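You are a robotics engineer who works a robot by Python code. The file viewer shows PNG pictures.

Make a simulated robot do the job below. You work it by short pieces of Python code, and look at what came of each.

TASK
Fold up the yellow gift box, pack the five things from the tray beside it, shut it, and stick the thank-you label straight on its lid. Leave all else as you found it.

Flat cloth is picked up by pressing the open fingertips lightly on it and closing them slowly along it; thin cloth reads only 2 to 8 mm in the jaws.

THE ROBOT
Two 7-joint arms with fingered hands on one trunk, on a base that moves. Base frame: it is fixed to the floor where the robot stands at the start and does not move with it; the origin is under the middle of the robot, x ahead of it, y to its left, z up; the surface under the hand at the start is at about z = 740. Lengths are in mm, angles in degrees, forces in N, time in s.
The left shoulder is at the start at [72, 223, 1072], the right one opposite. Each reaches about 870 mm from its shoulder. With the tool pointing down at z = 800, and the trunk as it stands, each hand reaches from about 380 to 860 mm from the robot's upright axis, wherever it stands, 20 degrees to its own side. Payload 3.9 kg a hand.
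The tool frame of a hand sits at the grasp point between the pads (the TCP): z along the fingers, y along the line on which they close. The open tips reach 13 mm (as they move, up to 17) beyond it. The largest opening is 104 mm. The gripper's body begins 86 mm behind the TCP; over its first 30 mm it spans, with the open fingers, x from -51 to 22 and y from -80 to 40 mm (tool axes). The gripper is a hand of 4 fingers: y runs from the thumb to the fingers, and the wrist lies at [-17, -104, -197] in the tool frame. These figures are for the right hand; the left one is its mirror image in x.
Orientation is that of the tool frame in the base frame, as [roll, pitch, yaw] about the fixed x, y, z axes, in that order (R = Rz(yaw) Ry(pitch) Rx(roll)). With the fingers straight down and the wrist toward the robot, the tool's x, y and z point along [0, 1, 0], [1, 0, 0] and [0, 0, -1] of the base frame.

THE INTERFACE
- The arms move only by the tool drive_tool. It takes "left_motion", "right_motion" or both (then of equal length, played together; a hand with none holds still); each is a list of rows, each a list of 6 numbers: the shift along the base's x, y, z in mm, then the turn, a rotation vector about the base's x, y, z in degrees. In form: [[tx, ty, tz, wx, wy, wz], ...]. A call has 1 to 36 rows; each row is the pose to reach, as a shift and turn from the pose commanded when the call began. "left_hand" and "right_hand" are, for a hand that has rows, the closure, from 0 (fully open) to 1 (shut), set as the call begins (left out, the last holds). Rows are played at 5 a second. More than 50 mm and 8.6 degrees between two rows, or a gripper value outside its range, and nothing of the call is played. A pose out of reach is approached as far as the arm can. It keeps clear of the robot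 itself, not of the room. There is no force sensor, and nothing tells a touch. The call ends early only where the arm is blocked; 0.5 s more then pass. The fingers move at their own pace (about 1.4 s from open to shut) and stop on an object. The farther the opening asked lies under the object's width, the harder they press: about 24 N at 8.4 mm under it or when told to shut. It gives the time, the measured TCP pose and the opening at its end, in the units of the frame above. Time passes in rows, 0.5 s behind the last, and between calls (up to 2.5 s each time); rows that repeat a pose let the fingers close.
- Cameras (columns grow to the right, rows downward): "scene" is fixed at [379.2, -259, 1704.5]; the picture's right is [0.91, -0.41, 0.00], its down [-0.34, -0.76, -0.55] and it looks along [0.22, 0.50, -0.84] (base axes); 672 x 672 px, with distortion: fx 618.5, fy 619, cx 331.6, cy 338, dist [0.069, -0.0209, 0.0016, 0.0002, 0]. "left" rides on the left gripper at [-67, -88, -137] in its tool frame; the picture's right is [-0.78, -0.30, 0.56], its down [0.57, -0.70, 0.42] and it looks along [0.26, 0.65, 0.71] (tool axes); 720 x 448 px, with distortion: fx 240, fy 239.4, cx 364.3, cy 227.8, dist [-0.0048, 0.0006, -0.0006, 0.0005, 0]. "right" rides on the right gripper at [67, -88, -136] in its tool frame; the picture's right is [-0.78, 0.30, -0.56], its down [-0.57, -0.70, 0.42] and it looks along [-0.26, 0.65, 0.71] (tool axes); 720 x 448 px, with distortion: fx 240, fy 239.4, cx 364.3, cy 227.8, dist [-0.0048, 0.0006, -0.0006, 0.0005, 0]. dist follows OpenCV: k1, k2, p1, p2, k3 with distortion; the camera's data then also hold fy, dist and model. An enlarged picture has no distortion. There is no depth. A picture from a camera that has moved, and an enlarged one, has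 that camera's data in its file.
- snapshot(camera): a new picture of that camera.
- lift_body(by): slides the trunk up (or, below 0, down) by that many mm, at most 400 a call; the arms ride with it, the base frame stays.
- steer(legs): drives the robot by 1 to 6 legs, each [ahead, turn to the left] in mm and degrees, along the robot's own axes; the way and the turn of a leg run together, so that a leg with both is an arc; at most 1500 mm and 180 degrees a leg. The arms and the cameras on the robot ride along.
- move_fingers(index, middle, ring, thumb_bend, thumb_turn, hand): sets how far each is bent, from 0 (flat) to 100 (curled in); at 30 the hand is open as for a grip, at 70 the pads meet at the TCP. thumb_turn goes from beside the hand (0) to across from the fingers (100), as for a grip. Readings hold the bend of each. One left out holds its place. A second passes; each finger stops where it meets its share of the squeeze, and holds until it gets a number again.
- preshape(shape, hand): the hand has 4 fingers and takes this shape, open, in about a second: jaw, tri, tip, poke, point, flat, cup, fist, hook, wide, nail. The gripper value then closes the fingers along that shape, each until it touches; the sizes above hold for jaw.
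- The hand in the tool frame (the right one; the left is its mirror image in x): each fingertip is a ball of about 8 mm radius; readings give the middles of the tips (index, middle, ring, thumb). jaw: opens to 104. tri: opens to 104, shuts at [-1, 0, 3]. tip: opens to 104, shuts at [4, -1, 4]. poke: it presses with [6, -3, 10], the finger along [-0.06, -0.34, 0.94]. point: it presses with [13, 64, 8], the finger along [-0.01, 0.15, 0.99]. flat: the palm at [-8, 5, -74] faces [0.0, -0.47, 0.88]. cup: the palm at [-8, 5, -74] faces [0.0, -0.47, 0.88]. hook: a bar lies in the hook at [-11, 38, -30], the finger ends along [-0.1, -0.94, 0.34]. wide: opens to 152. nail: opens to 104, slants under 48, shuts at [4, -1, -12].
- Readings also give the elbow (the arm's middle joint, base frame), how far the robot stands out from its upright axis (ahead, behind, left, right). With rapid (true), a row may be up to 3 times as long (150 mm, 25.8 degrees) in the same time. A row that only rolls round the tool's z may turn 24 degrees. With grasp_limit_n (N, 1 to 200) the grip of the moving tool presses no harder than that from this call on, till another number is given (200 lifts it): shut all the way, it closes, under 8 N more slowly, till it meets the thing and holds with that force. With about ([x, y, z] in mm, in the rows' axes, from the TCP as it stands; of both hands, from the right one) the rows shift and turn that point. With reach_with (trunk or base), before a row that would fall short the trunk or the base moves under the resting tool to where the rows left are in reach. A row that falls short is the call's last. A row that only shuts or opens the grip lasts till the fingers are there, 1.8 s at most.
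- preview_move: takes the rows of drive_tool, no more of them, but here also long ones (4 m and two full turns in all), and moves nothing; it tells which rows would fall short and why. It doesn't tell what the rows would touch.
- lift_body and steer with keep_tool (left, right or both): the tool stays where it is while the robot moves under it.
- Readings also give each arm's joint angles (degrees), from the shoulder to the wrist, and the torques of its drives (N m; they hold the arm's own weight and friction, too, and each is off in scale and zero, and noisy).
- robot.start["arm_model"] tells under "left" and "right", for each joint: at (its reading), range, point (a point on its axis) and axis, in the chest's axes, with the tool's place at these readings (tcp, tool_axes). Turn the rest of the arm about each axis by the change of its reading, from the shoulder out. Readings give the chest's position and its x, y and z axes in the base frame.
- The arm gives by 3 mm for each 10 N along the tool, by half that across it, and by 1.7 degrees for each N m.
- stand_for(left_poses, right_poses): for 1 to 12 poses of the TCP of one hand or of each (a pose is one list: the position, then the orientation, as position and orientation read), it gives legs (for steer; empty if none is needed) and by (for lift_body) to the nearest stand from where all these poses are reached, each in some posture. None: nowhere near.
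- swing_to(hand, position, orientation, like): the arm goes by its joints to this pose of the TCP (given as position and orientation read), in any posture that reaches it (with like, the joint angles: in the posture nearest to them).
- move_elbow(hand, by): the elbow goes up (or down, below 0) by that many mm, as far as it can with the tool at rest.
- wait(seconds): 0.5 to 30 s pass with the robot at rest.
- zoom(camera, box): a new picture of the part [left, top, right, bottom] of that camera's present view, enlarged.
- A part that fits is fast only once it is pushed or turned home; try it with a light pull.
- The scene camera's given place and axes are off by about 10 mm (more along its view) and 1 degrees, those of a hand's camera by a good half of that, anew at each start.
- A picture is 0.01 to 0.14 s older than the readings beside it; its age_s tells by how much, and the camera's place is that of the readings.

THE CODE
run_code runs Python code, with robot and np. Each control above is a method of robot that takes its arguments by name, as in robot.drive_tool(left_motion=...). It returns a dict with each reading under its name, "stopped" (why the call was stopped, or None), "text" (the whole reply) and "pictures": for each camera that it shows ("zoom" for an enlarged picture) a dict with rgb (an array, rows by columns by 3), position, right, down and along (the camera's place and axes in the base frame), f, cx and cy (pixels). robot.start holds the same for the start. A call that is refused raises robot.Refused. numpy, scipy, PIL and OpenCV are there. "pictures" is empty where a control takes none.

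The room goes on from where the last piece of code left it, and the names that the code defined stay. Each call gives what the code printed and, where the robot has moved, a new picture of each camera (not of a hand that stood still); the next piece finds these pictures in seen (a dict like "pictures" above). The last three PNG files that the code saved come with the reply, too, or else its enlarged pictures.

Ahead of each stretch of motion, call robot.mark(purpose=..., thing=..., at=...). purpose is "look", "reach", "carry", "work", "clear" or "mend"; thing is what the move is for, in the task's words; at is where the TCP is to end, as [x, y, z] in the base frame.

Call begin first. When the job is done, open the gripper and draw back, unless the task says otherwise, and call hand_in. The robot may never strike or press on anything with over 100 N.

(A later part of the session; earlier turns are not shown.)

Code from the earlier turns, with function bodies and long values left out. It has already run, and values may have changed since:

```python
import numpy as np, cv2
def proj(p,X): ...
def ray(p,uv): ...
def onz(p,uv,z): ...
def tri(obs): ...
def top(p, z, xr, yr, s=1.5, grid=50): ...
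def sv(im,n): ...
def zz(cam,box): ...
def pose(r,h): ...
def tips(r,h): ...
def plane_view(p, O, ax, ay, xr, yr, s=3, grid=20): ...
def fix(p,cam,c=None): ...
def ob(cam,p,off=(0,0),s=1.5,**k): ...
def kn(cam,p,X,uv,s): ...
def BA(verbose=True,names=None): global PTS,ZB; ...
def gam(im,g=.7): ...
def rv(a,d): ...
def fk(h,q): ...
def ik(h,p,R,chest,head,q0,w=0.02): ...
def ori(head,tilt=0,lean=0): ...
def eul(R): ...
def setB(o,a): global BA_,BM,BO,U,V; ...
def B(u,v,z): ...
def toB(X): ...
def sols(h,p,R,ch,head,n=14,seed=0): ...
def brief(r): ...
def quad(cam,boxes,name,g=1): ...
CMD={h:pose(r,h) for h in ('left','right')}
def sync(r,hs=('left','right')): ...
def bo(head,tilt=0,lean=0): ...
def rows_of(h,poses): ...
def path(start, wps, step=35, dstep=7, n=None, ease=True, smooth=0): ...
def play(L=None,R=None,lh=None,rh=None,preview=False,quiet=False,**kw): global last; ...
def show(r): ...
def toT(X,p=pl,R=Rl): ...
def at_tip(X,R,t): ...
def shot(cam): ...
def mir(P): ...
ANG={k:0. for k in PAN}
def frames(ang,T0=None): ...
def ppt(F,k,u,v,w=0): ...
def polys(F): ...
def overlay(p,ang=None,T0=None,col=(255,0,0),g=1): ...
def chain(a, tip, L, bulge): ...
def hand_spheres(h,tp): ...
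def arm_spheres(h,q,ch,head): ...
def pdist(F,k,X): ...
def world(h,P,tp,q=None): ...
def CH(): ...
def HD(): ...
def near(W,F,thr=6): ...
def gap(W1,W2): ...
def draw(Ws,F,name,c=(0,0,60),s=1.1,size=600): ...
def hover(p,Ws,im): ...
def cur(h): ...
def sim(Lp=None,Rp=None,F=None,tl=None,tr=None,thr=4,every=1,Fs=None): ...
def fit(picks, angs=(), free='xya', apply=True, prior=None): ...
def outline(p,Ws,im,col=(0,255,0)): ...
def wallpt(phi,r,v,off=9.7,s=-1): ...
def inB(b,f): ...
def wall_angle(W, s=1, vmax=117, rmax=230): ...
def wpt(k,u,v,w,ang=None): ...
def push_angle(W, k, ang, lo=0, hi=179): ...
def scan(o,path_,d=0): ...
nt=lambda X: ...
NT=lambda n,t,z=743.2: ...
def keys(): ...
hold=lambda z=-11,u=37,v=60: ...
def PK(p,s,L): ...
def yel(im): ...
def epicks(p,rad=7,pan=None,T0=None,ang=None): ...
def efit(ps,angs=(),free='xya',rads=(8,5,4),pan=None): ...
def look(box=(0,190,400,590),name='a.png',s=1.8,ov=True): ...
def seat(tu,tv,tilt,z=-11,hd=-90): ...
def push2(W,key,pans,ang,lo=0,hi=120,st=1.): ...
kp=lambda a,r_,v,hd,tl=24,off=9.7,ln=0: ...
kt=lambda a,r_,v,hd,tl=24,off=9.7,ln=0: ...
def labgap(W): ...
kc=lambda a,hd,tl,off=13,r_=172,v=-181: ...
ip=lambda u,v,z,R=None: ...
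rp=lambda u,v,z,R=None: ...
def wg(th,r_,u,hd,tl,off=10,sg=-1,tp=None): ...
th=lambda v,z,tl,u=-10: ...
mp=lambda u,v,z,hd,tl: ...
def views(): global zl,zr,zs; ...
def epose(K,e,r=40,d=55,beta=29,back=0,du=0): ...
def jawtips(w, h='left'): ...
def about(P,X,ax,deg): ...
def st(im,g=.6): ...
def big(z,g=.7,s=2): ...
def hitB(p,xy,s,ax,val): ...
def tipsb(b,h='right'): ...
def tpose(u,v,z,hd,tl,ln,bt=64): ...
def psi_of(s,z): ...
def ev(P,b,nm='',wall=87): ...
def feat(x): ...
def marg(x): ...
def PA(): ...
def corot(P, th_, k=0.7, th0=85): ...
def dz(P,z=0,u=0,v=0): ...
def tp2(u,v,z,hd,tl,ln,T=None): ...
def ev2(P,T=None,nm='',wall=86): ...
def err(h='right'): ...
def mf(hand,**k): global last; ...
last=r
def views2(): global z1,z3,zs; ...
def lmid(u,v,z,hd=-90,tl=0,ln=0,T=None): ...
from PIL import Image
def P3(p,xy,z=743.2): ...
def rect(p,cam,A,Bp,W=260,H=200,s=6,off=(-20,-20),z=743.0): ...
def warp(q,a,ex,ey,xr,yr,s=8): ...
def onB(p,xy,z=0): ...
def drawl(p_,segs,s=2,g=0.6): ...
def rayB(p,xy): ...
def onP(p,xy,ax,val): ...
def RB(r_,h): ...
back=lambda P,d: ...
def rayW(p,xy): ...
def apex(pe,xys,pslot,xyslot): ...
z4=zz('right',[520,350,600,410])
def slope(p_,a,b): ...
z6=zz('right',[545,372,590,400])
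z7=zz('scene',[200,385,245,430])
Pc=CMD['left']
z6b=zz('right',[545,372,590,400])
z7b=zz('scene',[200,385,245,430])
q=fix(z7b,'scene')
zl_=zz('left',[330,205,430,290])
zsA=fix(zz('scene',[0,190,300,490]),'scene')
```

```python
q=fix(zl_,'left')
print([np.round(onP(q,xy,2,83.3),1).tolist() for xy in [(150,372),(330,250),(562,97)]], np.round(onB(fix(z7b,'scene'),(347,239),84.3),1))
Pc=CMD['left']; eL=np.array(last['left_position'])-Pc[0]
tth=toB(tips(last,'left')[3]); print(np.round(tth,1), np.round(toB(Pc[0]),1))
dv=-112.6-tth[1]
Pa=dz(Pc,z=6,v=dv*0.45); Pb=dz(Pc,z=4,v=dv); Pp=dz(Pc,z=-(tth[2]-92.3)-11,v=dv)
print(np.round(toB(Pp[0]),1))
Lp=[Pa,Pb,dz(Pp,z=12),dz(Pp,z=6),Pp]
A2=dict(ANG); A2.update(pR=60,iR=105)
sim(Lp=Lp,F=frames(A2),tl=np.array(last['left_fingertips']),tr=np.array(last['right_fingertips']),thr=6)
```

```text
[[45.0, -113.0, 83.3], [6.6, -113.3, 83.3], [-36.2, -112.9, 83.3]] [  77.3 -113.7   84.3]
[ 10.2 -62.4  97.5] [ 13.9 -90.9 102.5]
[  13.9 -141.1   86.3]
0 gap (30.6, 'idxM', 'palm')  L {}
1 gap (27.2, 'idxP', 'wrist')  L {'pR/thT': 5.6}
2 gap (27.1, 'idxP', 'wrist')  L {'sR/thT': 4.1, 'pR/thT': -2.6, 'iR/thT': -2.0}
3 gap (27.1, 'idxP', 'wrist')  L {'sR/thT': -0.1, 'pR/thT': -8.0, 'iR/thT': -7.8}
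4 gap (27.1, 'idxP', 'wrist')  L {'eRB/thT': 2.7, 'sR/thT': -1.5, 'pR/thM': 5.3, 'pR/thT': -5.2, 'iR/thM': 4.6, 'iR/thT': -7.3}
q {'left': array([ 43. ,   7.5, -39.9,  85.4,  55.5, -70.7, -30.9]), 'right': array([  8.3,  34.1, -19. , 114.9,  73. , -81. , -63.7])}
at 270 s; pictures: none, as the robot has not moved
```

```python
robot.mark(purpose='work',thing='right side wall of the yellow gift box',at=list(np.round(Pp[0],0)))
r=play(L=Lp)
z6c=zz('right',[545,372,590,400]); sv(np.array(Image.fromarray(st(z6c['rgb'])).resize((1440,900),Image.BICUBIC)),'a.png')
zl_=zz('left',[330,270,470,370]); sv(st(zl_['rgb']),'b.png')
print(last['left_joint torques'])
```

```text
t=271.6 stopped=None base=[-190.6, 167.4, 15.5] chest=[-195.5, 168.6, 1142.7]
 left B[  13.2 -140.2   97.1] w=36.8 bend=[56.0, 56.0, 56.0, 56.0, 100.0] q=[47, 12, -45, 87, 60, -67, -27] elbow=[41.5, 473.8, 961.9]
 right B[ -75.1 -112.4   21.1] w=57.6 bend=[33.0, 4.0, 60.0, 62.0, 100.0] q=[8, 34, -19, 115, 73, -81, -64] elbow=[41.1, -154.3, 905.6]
   left err [-0.7  1.  10.8] [ 0.3 -0.3  0.1] tips [[5.3, -165.5, 95.2], [25.5, -165.4, 96.6], [46.2, -164.3, 100.7], [12.6, -113.7, 91.6]]
   right err [-0.3 -0.7 -0.4] [-0.3 -0.4 -0. ] tips [[-92.0, -56.3, 24.1], [-74.7, -14.1, 48.5], [-46.0, -90.8, 25.5], [-74.0, -126.9, 19.2]]
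[9.15, -0.14, 1.65, 0.72, -0.23, -0.34, -0.11]
at 272 s; pictures: scene, left, a.png, b.png
```

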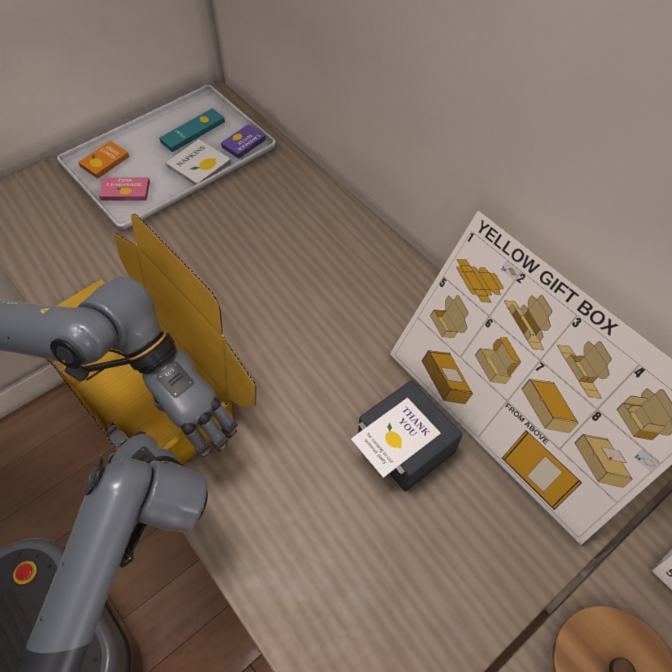

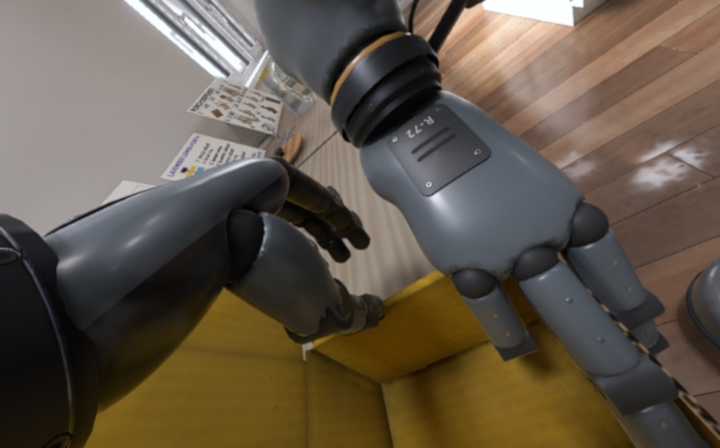

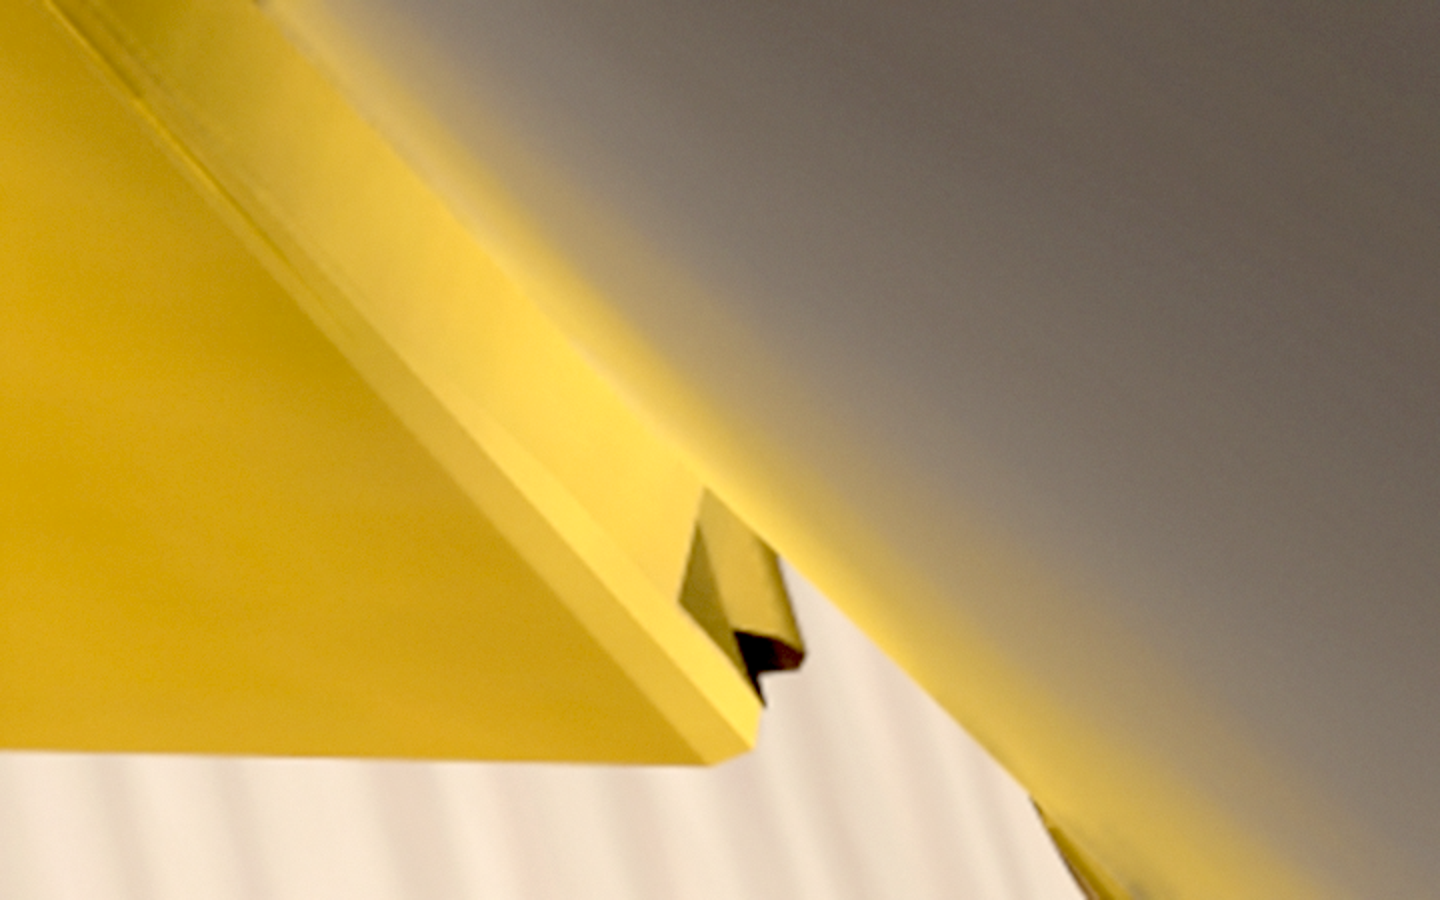

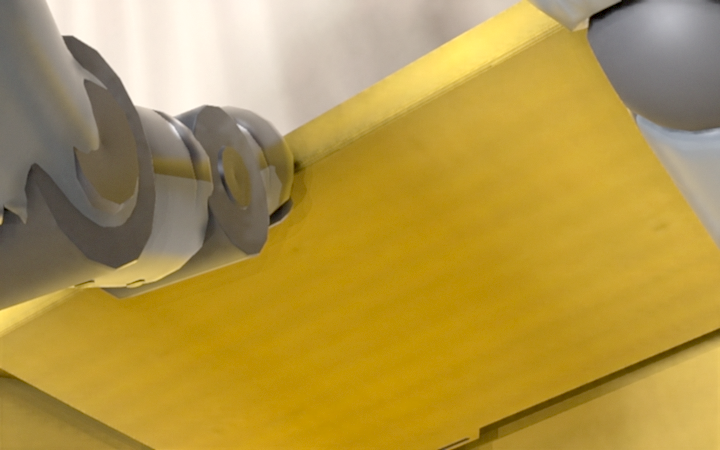

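```python
robot.mark(purpose='mend',thing='right inner flap of the yellow gift box',at=list(np.round(last['right_position'],0)))
r=mf('right',ring=82)
zl_=zz('left',[395,335,465,379]); sv(st(zl_['rgb']),'b.png')
PpK=(Pp[0].copy(),Pp[1].copy())
Pe=epose(83.4,85,beta=33); Pe=(Pe[0]-np.array([-3.2,1.6,-0.4]),Pe[1])
Pc=CMD['left']
wps=[dz(Pc,z=24,v=25),(B(10,0,118),bo(-92,4,0)),epose(83.4,85,beta=20,back=62),back(Pe,24),Pe]
Lp=[dz(Pc,z=10),dz(Pc,z=21)]+path(dz(Pc,z=21),wps,step=42,dstep=7,smooth=1)
A2=dict(ANG); A2.update(pR=60,iR=120,eLB=85)
sim(Lp=Lp,F=frames(A2),tl=np.array(last['left_fingertips']),tr=np.array(last['right_fingertips']),thr=6)
```

```text
t=272.9 stopped=None base=[-190.6, 167.4, 15.5] chest=[-195.5, 168.7, 1142.6]
 left B[  13.  -140.3   97.6] w=35.2 bend=[56.0, 56.0, 56.0, 57.0, 100.0] q=[47, 12, -45, 87, 60, -67, -27] elbow=[41.5, 473.8, 961.9]
 right B[ -73.5 -112.2   20.5] w=56.2 bend=[33.0, 0.0, 66.0, 59.0, 100.0] q=[8, 34, -19, 115, 73, -81, -64] elbow=[41.1, -154.3, 905.6]
   left err [-0.8  0.8 11.3] [ 0.2 -0.4  0.1] tips [[5.1, -165.7, 95.7], [25.4, -165.6, 97.2], [46.0, -164.5, 101.3], [12.1, -114.5, 91.9]]
   right err [ 1.3 -0.5 -1. ] [-0.2 -0.2  0.1] tips [[-89.6, -57.0, 23.0], [-75.1, -7.0, 56.3], [-43.8, -97.2, 26.2], [-73.4, -125.3, 18.5]]
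0 gap (26.7, 'idxP', 'wrist')  L {'sR/thT': 1.1, 'pR/thT': -5.7, 'iR/thT': -4.6}
1 gap (26.7, 'idxP', 'wrist')  L {'pR/thT': 5.3}
2 gap (29.6, 'idxM', 'palm')  L {}
3 gap (30.0, 'idxM', 'palm')  L {}
4 gap (33.0, 'idxM', 'palm')  L {}
5 gap (53.4, 'idxM', 'ringP')  L {}
6 gap (75.3, 'idxT', 'midM')  L {}
7 gap (87.9, 'idxT', 'midT')  L {}
8 gap (103.4, 'idxM', 'midT')  L {}
9 gap (112.7, 'idxM', 'midT')  L {}
10 gap (108.7, 'idxP', 'midT')  L {}
11 gap (103.5, 'idxP', 'midT')  L {}
12 gap (104.7, 'idxP', 'midT')  L {}
q {'left': array([ 17.5,  40.9, -28.8, 112.1,  62. , -60.6, -62.2]), 'right': array([  8.4,  34.1, -19. , 114.6,  73.1, -80.9, -63.9])}
at 273 s; pictures: scene, b.png
```

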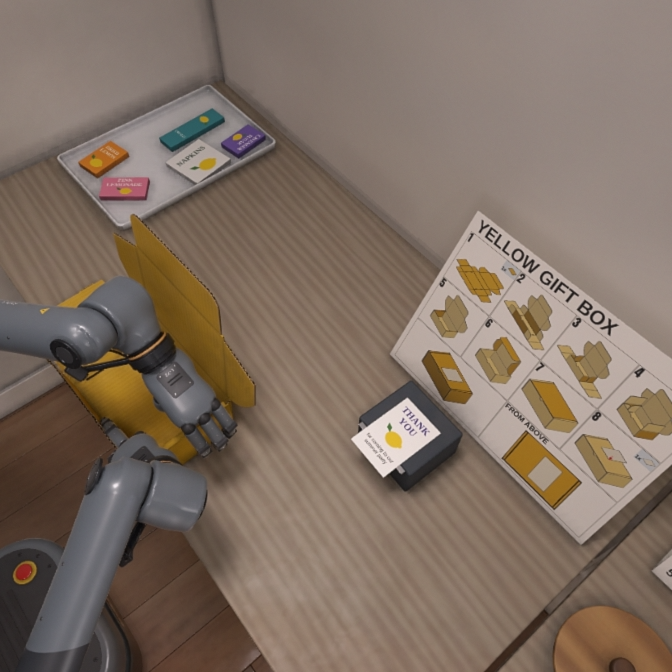

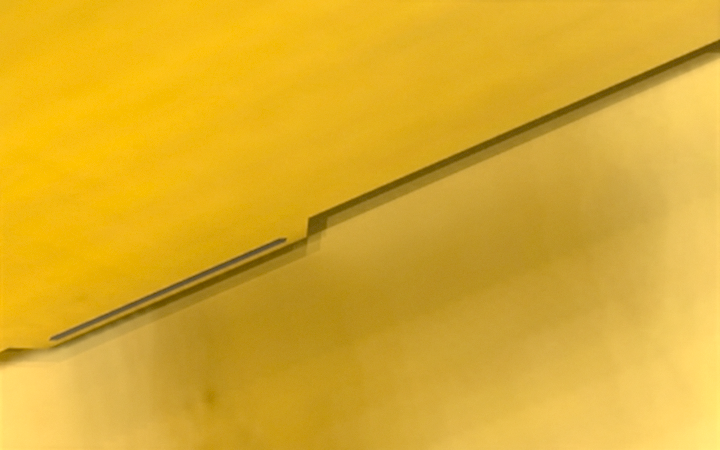

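```python
r=mf('right',ring=82)
zl_=zz('left',[395,325,465,369]); sv(st(zl_['rgb']),'b.png')
if toB(tips(r,'right')[2])[1]>-106.5:
    r=mf('right',ring=82)
    zl_=zz('left',[395,325,465,369]); sv(st(zl_['rgb']),'c.png')
```

```text
t=274.2 stopped=None base=[-190.6, 167.4, 15.5] chest=[-195.3, 168.9, 1142.5]
 left B[  13.3 -139.4   96. ] w=38.0 bend=[56.0, 56.0, 56.0, 54.0, 100.0] q=[47, 12, -45, 87, 60, -67, -27] elbow=[41.5, 473.8, 961.9]
 right B[ -73.7 -112.    20.4] w=55.6 bend=[34.0, 1.0, 71.0, 59.0, 100.0] q=[8, 34, -19, 115, 73, -81, -64] elbow=[41.1, -154.3, 905.6]
   left err [-0.5  1.8  9.7] [ 0.3 -0.4  0.1] tips [[5.4, -164.7, 94.1], [25.7, -164.6, 95.5], [46.3, -163.5, 99.7], [12.1, -112.3, 91.2]]
   right err [ 1.1 -0.4 -1.1] [-0.3 -0.2  0.3] tips [[-89.8, -57.8, 21.2], [-73.7, -11.8, 49.2], [-44.7, -102.0, 27.6], [-72.7, -125.4, 20.1]]
t=275.6 stopped=None base=[-190.6, 167.4, 15.5] chest=[-195.1, 168.8, 1142.5]
 left B[  13.4 -139.6   96.5] w=36.3 bend=[56.0, 56.0, 56.0, 55.0, 100.0] q=[47, 13, -45, 87, 60, -67, -27] elbow=[41.5, 473.8, 961.9]
 right B[ -73.5 -112.6   20.1] w=54.9 bend=[34.0, 0.0, 71.0, 59.0, 100.0] q=[8, 34, -19, 115, 73, -81, -64] elbow=[41.2, -155.4, 903.9]
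   left err [-0.5  1.5 10.2] [ 0.2 -0.4  0.1] tips [[5.5, -165.0, 94.6], [25.7, -164.8, 96.1], [46.3, -163.7, 100.2], [12.1, -114.3, 91.3]]
   right err [ 1.3 -0.9 -1.4] [-0.2 -0.1  0.1] tips [[-89.5, -58.3, 21.0], [-74.7, -8.2, 54.5], [-45.3, -105.3, 27.0], [-73.0, -126.2, 18.9]]
at 276 s; pictures: scene, b.png, c.png
```

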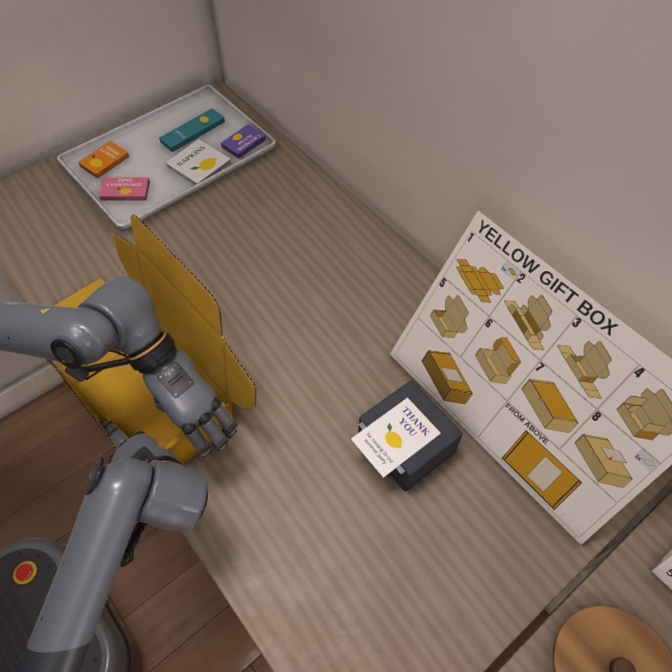

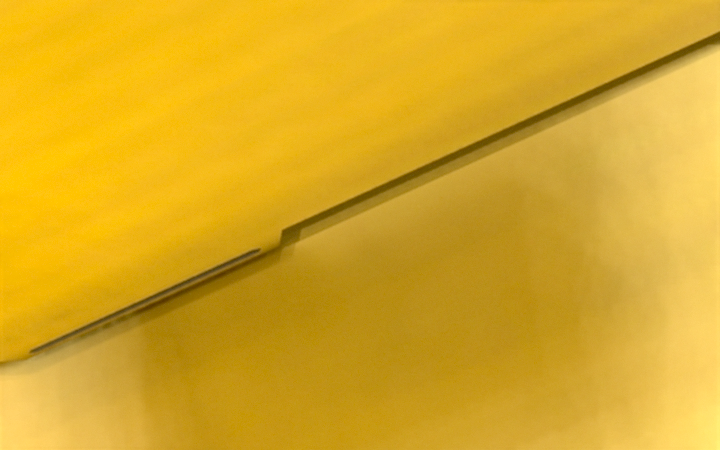

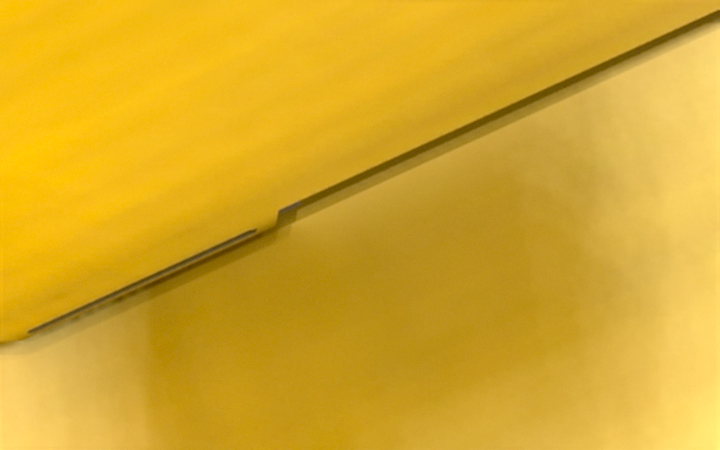

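```python
r=mf('right',ring=86)
zl_=zz('left',[395,325,465,369]); sv(st(zl_['rgb']),'b.png')
z6c=zz('right',[545,372,590,400]); sv(st(z6c['rgb']),'a.png')
print(r['right_fingertips'])
```

```text
t=276.6 stopped=None base=[-190.6, 167.4, 15.5] chest=[-194.6, 168.9, 1141.9]
 left B[  13.4 -139.8   96. ] w=37.8 bend=[56.0, 56.0, 56.0, 55.0, 100.0] q=[47, 12, -45, 87, 60, -67, -27] elbow=[41.5, 473.8, 961.9]
 right B[ -73.4 -112.6   20.1] w=54.6 bend=[34.0, 0.0, 71.0, 59.0, 100.0] q=[8, 34, -19, 115, 73, -81, -64] elbow=[41.2, -155.4, 903.9]
   left err [-0.5  1.3  9.7] [ 0.2 -0.4  0.1] tips [[5.5, -165.2, 94.1], [25.8, -165.1, 95.6], [46.4, -163.9, 99.7], [11.5, -113.2, 91.2]]
   right err [ 1.4 -1.  -1.4] [-0.2 -0.1  0.1] tips [[-89.4, -58.4, 21.0], [-74.5, -7.7, 54.7], [-45.2, -105.3, 27.0], [-72.0, -126.1, 19.4]]
[[11.6, 55.2, 4.2], [-11.1, 107.9, -20.9], [-29.3, 5.5, -2.7], [-0.3, -13.5, -0.9]]
at 277 s; pictures: scene, b.png, a.png
```

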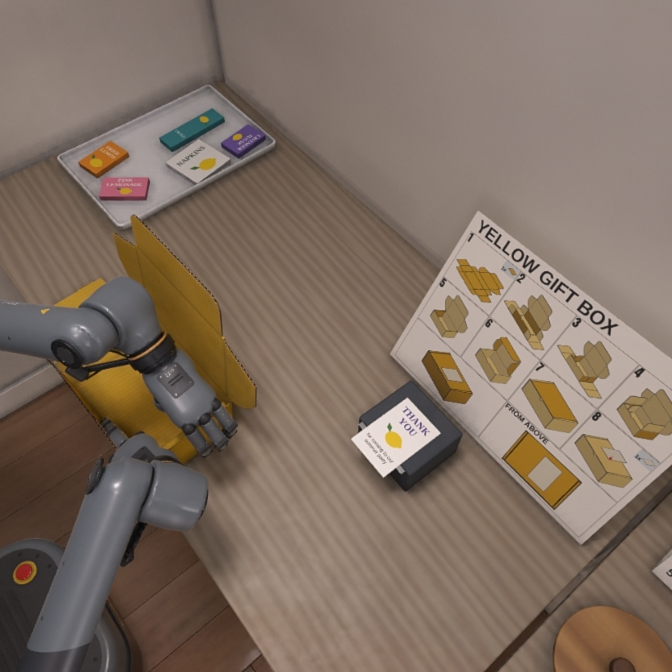

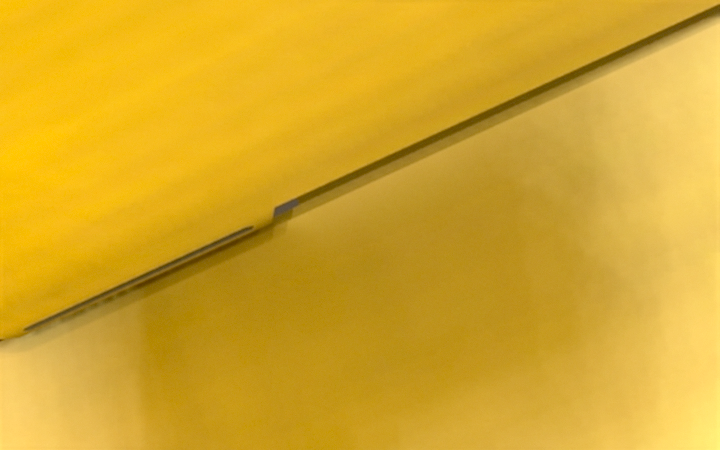

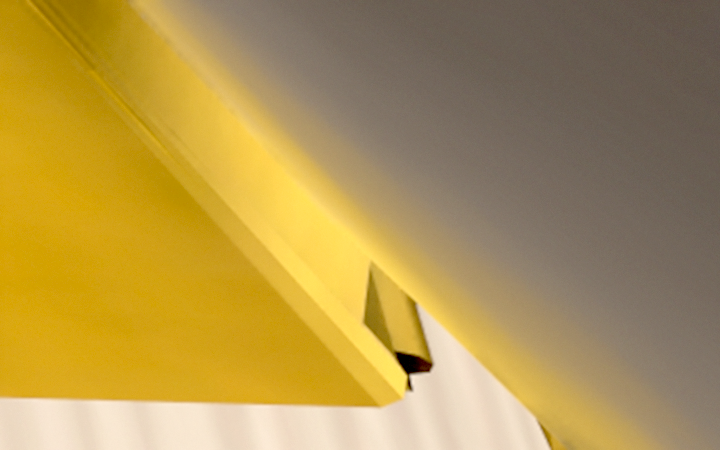

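```python
robot.mark(purpose='work',thing='right inner flap of the yellow gift box',at=list(np.round(dz(CMD['right'],v=-3)[0],0)))
r=play(R=[dz(CMD['right'],v=-1.7),dz(CMD['right'],v=-3.2)])
zl_=zz('left',[395,325,465,369]); sv(st(zl_['rgb']),'b.png')
z6c=zz('right',[545,372,590,400]); sv(st(z6c['rgb']),'a.png')
print(r['right_fingertips'],r['right_joint torques'])
```

```text
t=277.2 stopped=None base=[-190.6, 167.4, 15.5] chest=[-194.7, 169.1, 1141.9]
 left B[  13.3 -139.9   95.9] w=37.4 bend=[56.0, 56.0, 56.0, 55.0, 100.0] q=[47, 12, -45, 87, 60, -67, -27] elbow=[41.5, 473.8, 961.9]
 right B[ -73.9 -113.5   21.7] w=54.6 bend=[34.0, 0.0, 71.0, 59.0, 100.0] q=[8, 34, -19, 115, 73, -81, -64] elbow=[43.3, -154.9, 903.2]
   left err [-0.6  1.2  9.6] [ 0.1 -0.4  0.2] tips [[5.4, -165.3, 94.1], [25.7, -165.1, 95.5], [46.3, -163.9, 99.7], [11.6, -114.3, 92.1]]
   right err [0.9 1.3 0.2] [-0.3 -0.   0.4] tips [[-90.2, -59.4, 22.5], [-76.0, -7.8, 57.7], [-45.8, -106.1, 28.6], [-72.5, -127.0, 21.1]]
[[11.6, 55.2, 4.2], [-10.8, 108.9, -22.4], [-29.3, 5.5, -2.7], [-0.3, -13.5, -0.9]] [12.6, 5.06, 7.7, 8.34, 0.08, 0.58, 0.21]
at 277 s; pictures: scene, b.png, a.png
```

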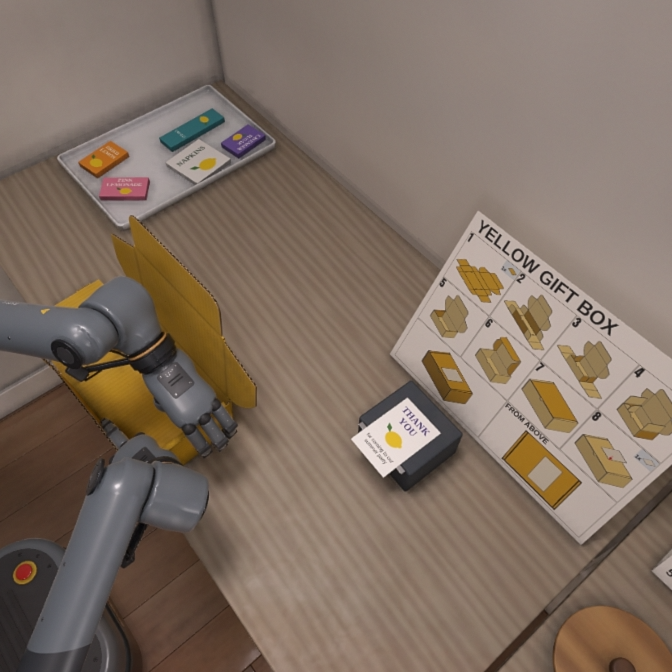

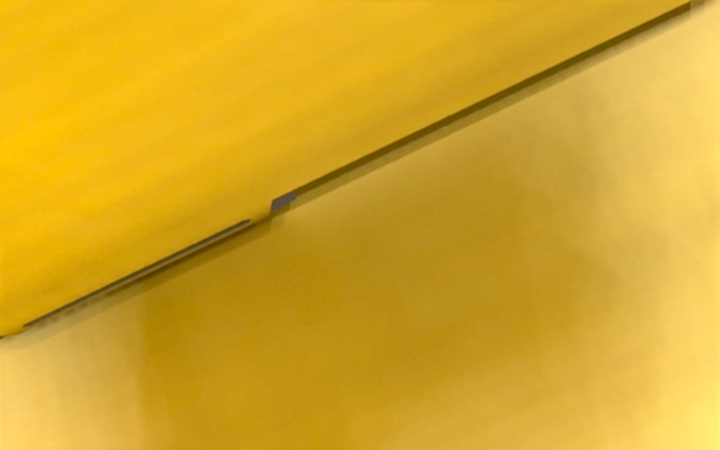

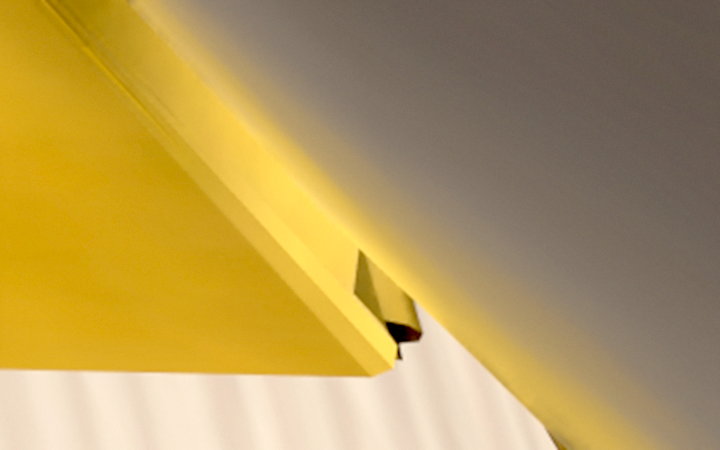

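```python
za_=zz('left',[400,335,440,360]); sv(np.array(Image.fromarray(st(za_['rgb'])).resize((1440,900),Image.BICUBIC)),'a.png')
zb_=zz('left',[470,305,530,343]); sv(st(zb_['rgb']),'b.png')
print(slope(z6c,(354,293),(359,250)), toB(np.array(fix(za_,'left')['position'])))
zsA=fix(zz('scene',[0,190,300,490]),'scene')
efit([zsA],angs=('K',),free='',rads=(8,5,4))
```

```text
([76.5, -119.0, 82.3], 22.1) [-62.8 -42.6 213.3]
n,t [381.2 217.4] head 3.3 zrp [0. 0. 0.] {'K': 84.1} med res 1.20 {'base': 7, 'F': 11, 'K': 2, 'lid': 6, 'tuck': 24, 'eLF': 3, 'eRF': 1, 'eRB': 3, 'dL': 9, 'dR': 14, 'sL': 5, 'sR': 4, 'pR': 1, 'iR': 1}
at 277 s; pictures: a.png, b.png
```

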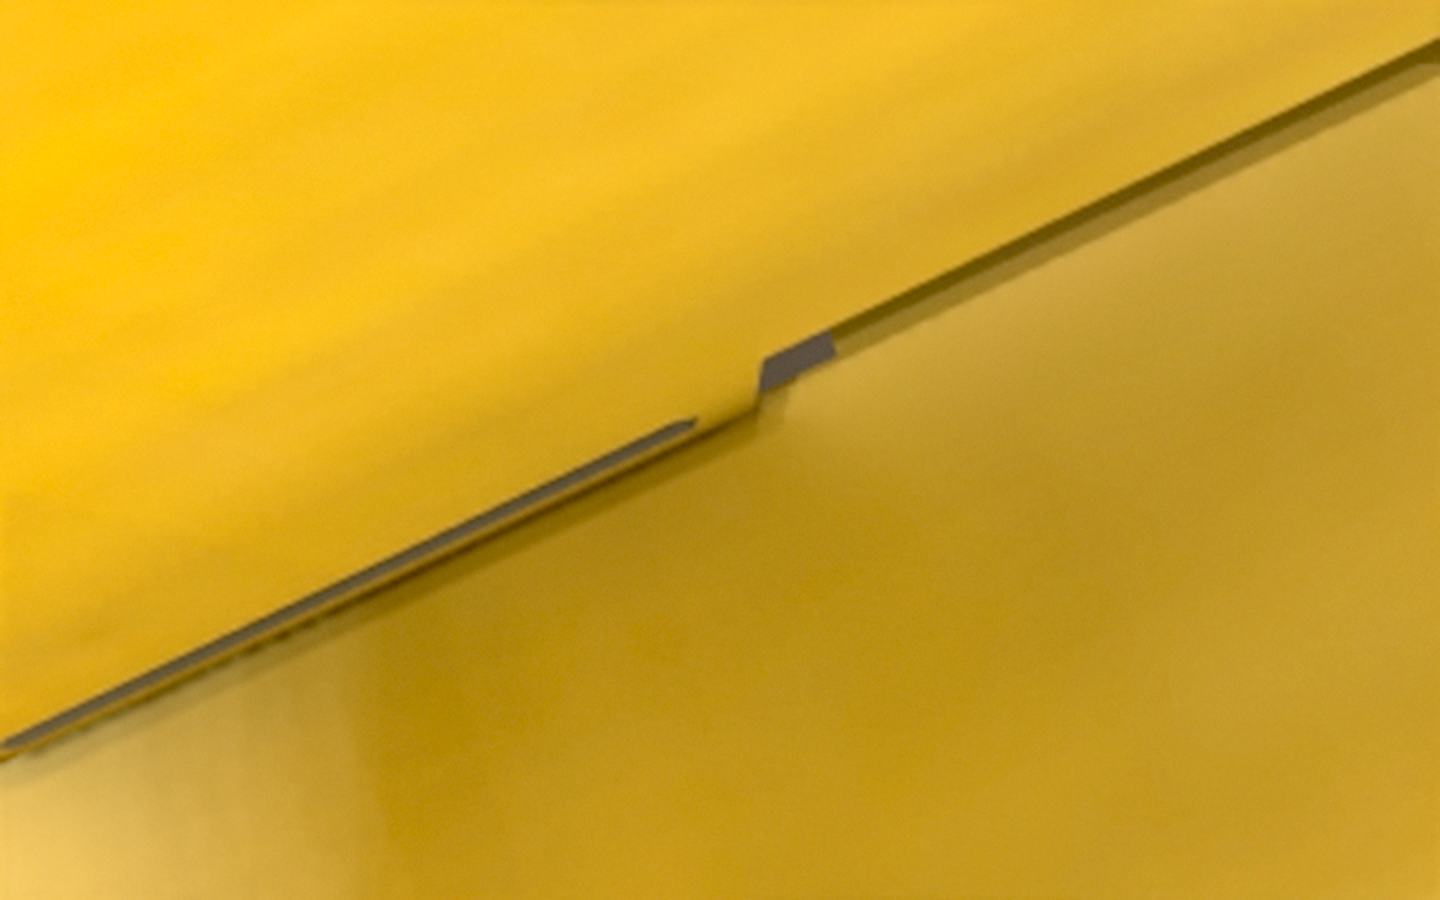

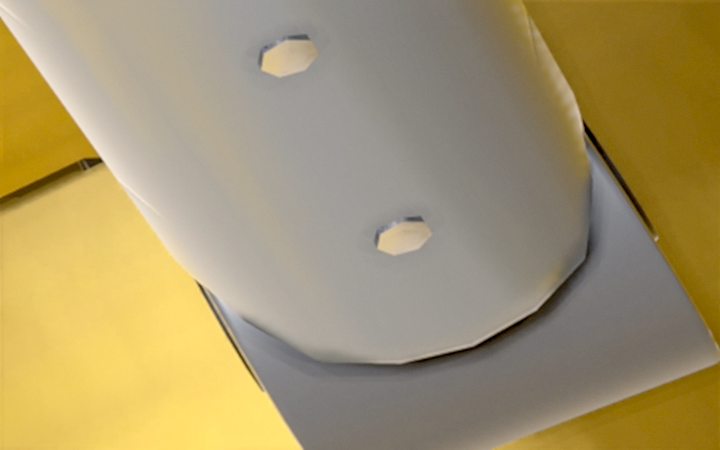

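```python
q=fix(za_,'left')
for nm,xy in [('slot corner',(836/2,355/2)),('slot end at flap',(830/2,330/2)),('root',(764/2,359/2)),('tip',(756/2,403/2)),('bead end',(697/2,420/2))]:
    print(nm,np.round(onB(q,xy),2).tolist())
```

```text
slot corner [25.91, -110.03, 0.0]
slot end at flap [25.83, -110.69, 0.0]
root [28.04, -110.74, 0.0]
tip [28.72, -109.78, -0.0]
bead end [30.63, -110.03, 0.0]
at 277 s; pictures: none, as the robot has not moved
```

```python
Pc=CMD['left']
robot.mark(purpose='work',thing='right side wall of the yellow gift box',at=list(np.round(dz(Pc,z=6)[0],0)))
r=play(L=[dz(Pc,z=3),dz(Pc,z=6.5)])
za_=zz('left',[400,333,440,358]); sv(np.array(Image.fromarray(st(za_['rgb'])).resize((1440,900),Image.BICUBIC)),'a.png')
z6c=zz('right',[545,372,590,400]); sv(st(z6c['rgb']),'b.png')
print(r['right_fingertips'],r['right_joint torques'],r['left_joint torques'])
```

```text
t=278.0 stopped=None base=[-190.6, 167.4, 15.5] chest=[-194.6, 169.4, 1141.6]
 left B[  13.3 -141.1   98.6] w=33.6 bend=[56.0, 56.0, 56.0, 59.0, 100.0] q=[47, 13, -45, 88, 60, -67, -27] elbow=[41.5, 473.8, 961.9]
 right B[ -73.6 -113.8   21.8] w=54.6 bend=[34.0, 0.0, 72.0, 58.0, 100.0] q=[8, 34, -19, 115, 73, -81, -64] elbow=[41.3, -154.6, 904.4]
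   left err [-0.6 -0.   5.8] [ 0.  -0.1 -0. ] tips [[5.3, -166.5, 96.9], [25.6, -166.4, 98.2], [46.2, -165.3, 102.3], [11.9, -115.0, 92.4]]
   right err [1.2 1.  0.3] [-0.5 -0.   0.5] tips [[-89.8, -60.5, 22.3], [-74.9, -10.3, 54.1], [-45.1, -106.8, 28.9], [-74.0, -128.0, 21.5]]
[[11.5, 54.4, 4.3], [-11.3, 106.2, -19.3], [-29.7, 5.0, -3.0], [1.6, -14.0, -1.5]] [13.17, 5.25, 7.75, 7.56, -0.11, 0.75, 0.2] [11.54, 0.05, 4.54, 3.78, -0.17, -0.24, -0.05]
at 278 s; pictures: scene, left, a.png, b.png
```

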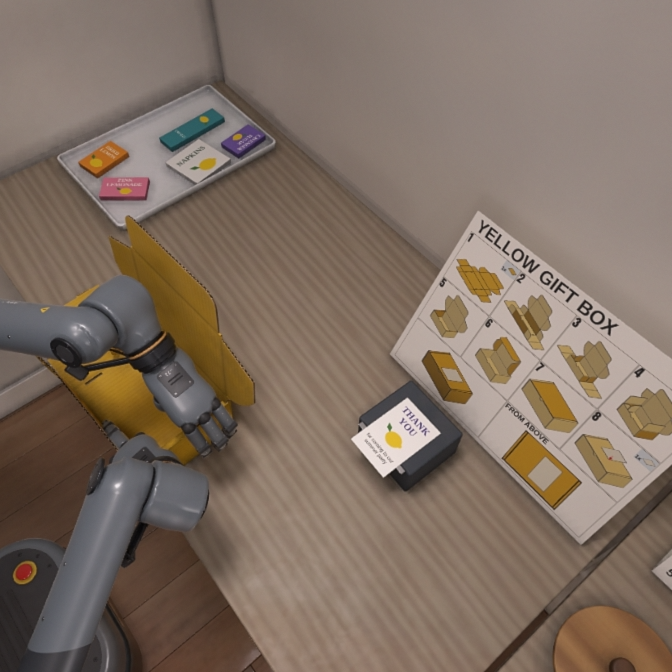

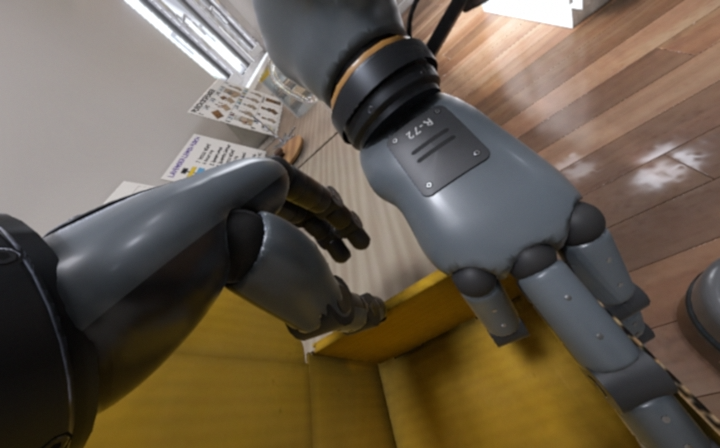

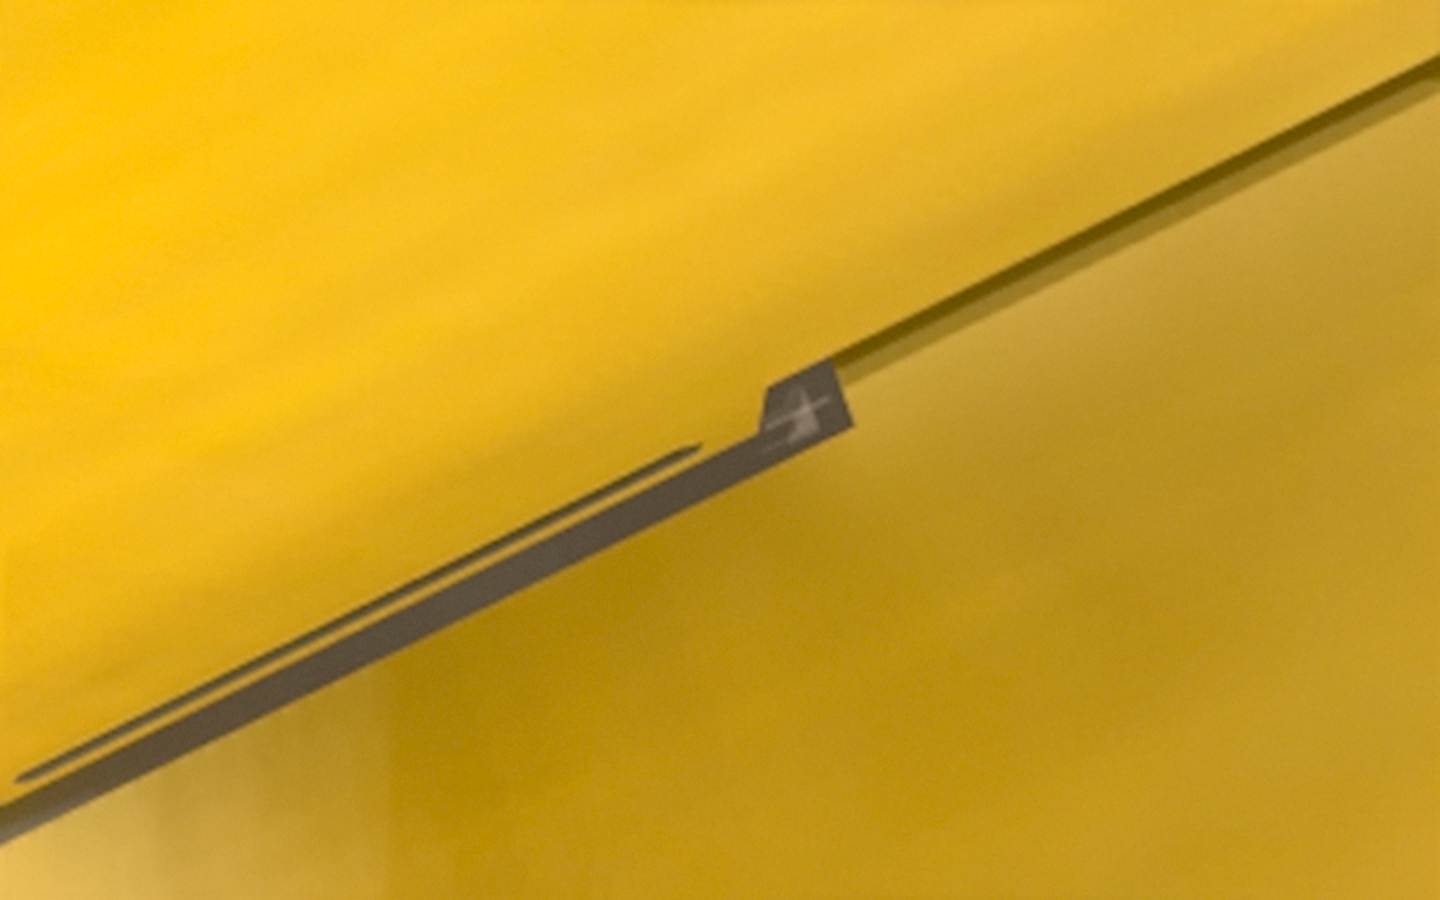

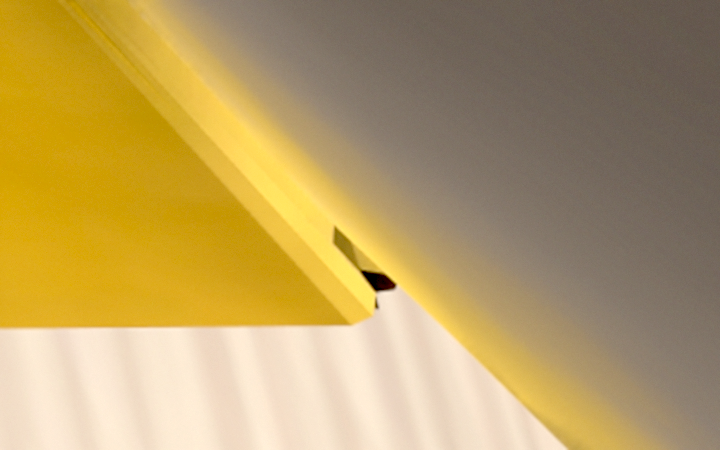

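```python
def tabm(p_,slot,slotf,root,tip,k=2):
    q=fix(p_,'left'); c=toB(np.array(q['position']))
    S,Sf,Ro,Ti=[onB(q,(x[0]/k,x[1]/k)) for x in (slot,slotf,root,tip)]
    H=(Ro[0]-Sf[0]-0.9)/((Ro[0]-c[0])/c[2]); face=(S[1]-Ro[1])-H*(c[1]-Ro[1])/c[2]
    print('slot',np.round(S,1),'H',round(H,2),'flap mid from crease',round(8.6-face-0.8,2))
tabm(za_,(854,425),(832,357),(768,388),(759,431))
zsA=fix(zz('scene',[0,190,300,490]),'scene')
efit([zsA],angs=('K',),rads=(8,5,4))
print(slope(z6c,(332,240),(335,226)))
```

```text
slot [  25.6 -110.1    0. ] H 3.11 flap mid from crease 6.95
n,t [378.6 217.8] head 4.1 zrp [0. 0. 0.] {'K': 84.1} med res 0.61 {'base': 9, 'F': 11, 'K': 2, 'lid': 9, 'tuck': 24, 'eLF': 3, 'eRF': 1, 'eRB': 2, 'dL': 9, 'dR': 14, 'sL': 3, 'iL': 3, 'sR': 3, 'pR': 1}
([76.5, -118.3, 83.2], 26.4)
at 278 s; pictures: 675_zoom.png
```

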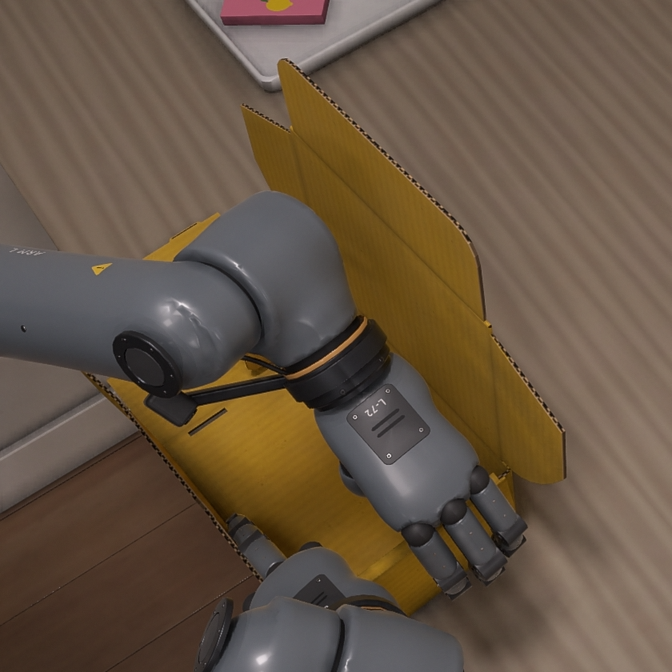

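```python
Pc=CMD['left']
robot.mark(purpose='work',thing='right side wall of the yellow gift box',at=list(np.round(dz(Pc,z=-11)[0],0)))
r=play(L=[dz(Pc,z=-4),dz(Pc,z=-8),dz(Pc,z=-11)])
za_=zz('left',[400,333,440,358]); sv(np.array(Image.fromarray(st(za_['rgb'])).resize((1440,900),Image.BICUBIC)),'a.png')
z6c=zz('right',[545,372,590,400]); sv(st(z6c['rgb']),'b.png')
print(r['right_fingertips'],r['right_joint torques'],r['left_joint torques'])
zsA=fix(zz('scene',[0,190,300,490]),'scene')
efit([zsA],angs=('K',),rads=(8,5,4))
```

```text
t=278.8 stopped=None base=[-190.6, 167.4, 15.5] chest=[-195.7, 168.8, 1140.9]
 left B[  14.3 -142.    96.1] w=38.1 bend=[56.0, 56.0, 56.0, 55.0, 100.0] q=[47, 12, -45, 87, 60, -67, -27] elbow=[41.5, 473.8, 961.9]
 right B[ -73.1 -113.9   21.4] w=54.6 bend=[34.0, 1.0, 72.0, 58.0, 100.0] q=[8, 34, -19, 114, 73, -81, -64] elbow=[41.3, -154.6, 904.4]
   left err [-0.1 -0.2 14.3] [ 0.1 -0.5  0.1] tips [[6.0, -167.3, 94.3], [26.3, -167.5, 95.7], [46.9, -166.7, 99.9], [14.3, -115.2, 91.3]]
   right err [ 0.8  0.4 -0.1] [-0.4 -0.   0.6] tips [[-88.4, -59.8, 22.5], [-72.2, -12.0, 54.1], [-44.4, -107.3, 28.5], [-73.6, -128.1, 21.1]]
[[11.3, 55.0, 3.9], [-11.9, 104.5, -19.6], [-29.7, 5.0, -3.0], [1.6, -14.0, -1.5]] [13.98, 3.51, 8.12, 8.88, 0.47, 0.85, 0.18] [5.77, 1.02, 0.27, -0.82, -0.12, -0.85, -0.16]
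n,t [378.6 216.4] head 3.9 zrp [0. 0. 0.] {'K': 84.1} med res 0.82 {'base': 10, 'F': 11, 'K': 2, 'lid': 9, 'tuck': 24, 'eLF': 3, 'eRF': 1, 'eRB': 3, 'dL': 8, 'dR': 14, 'sL': 5, 'sR': 3, 'pR': 1}
at 279 s; pictures: scene, left, a.png, b.png
```

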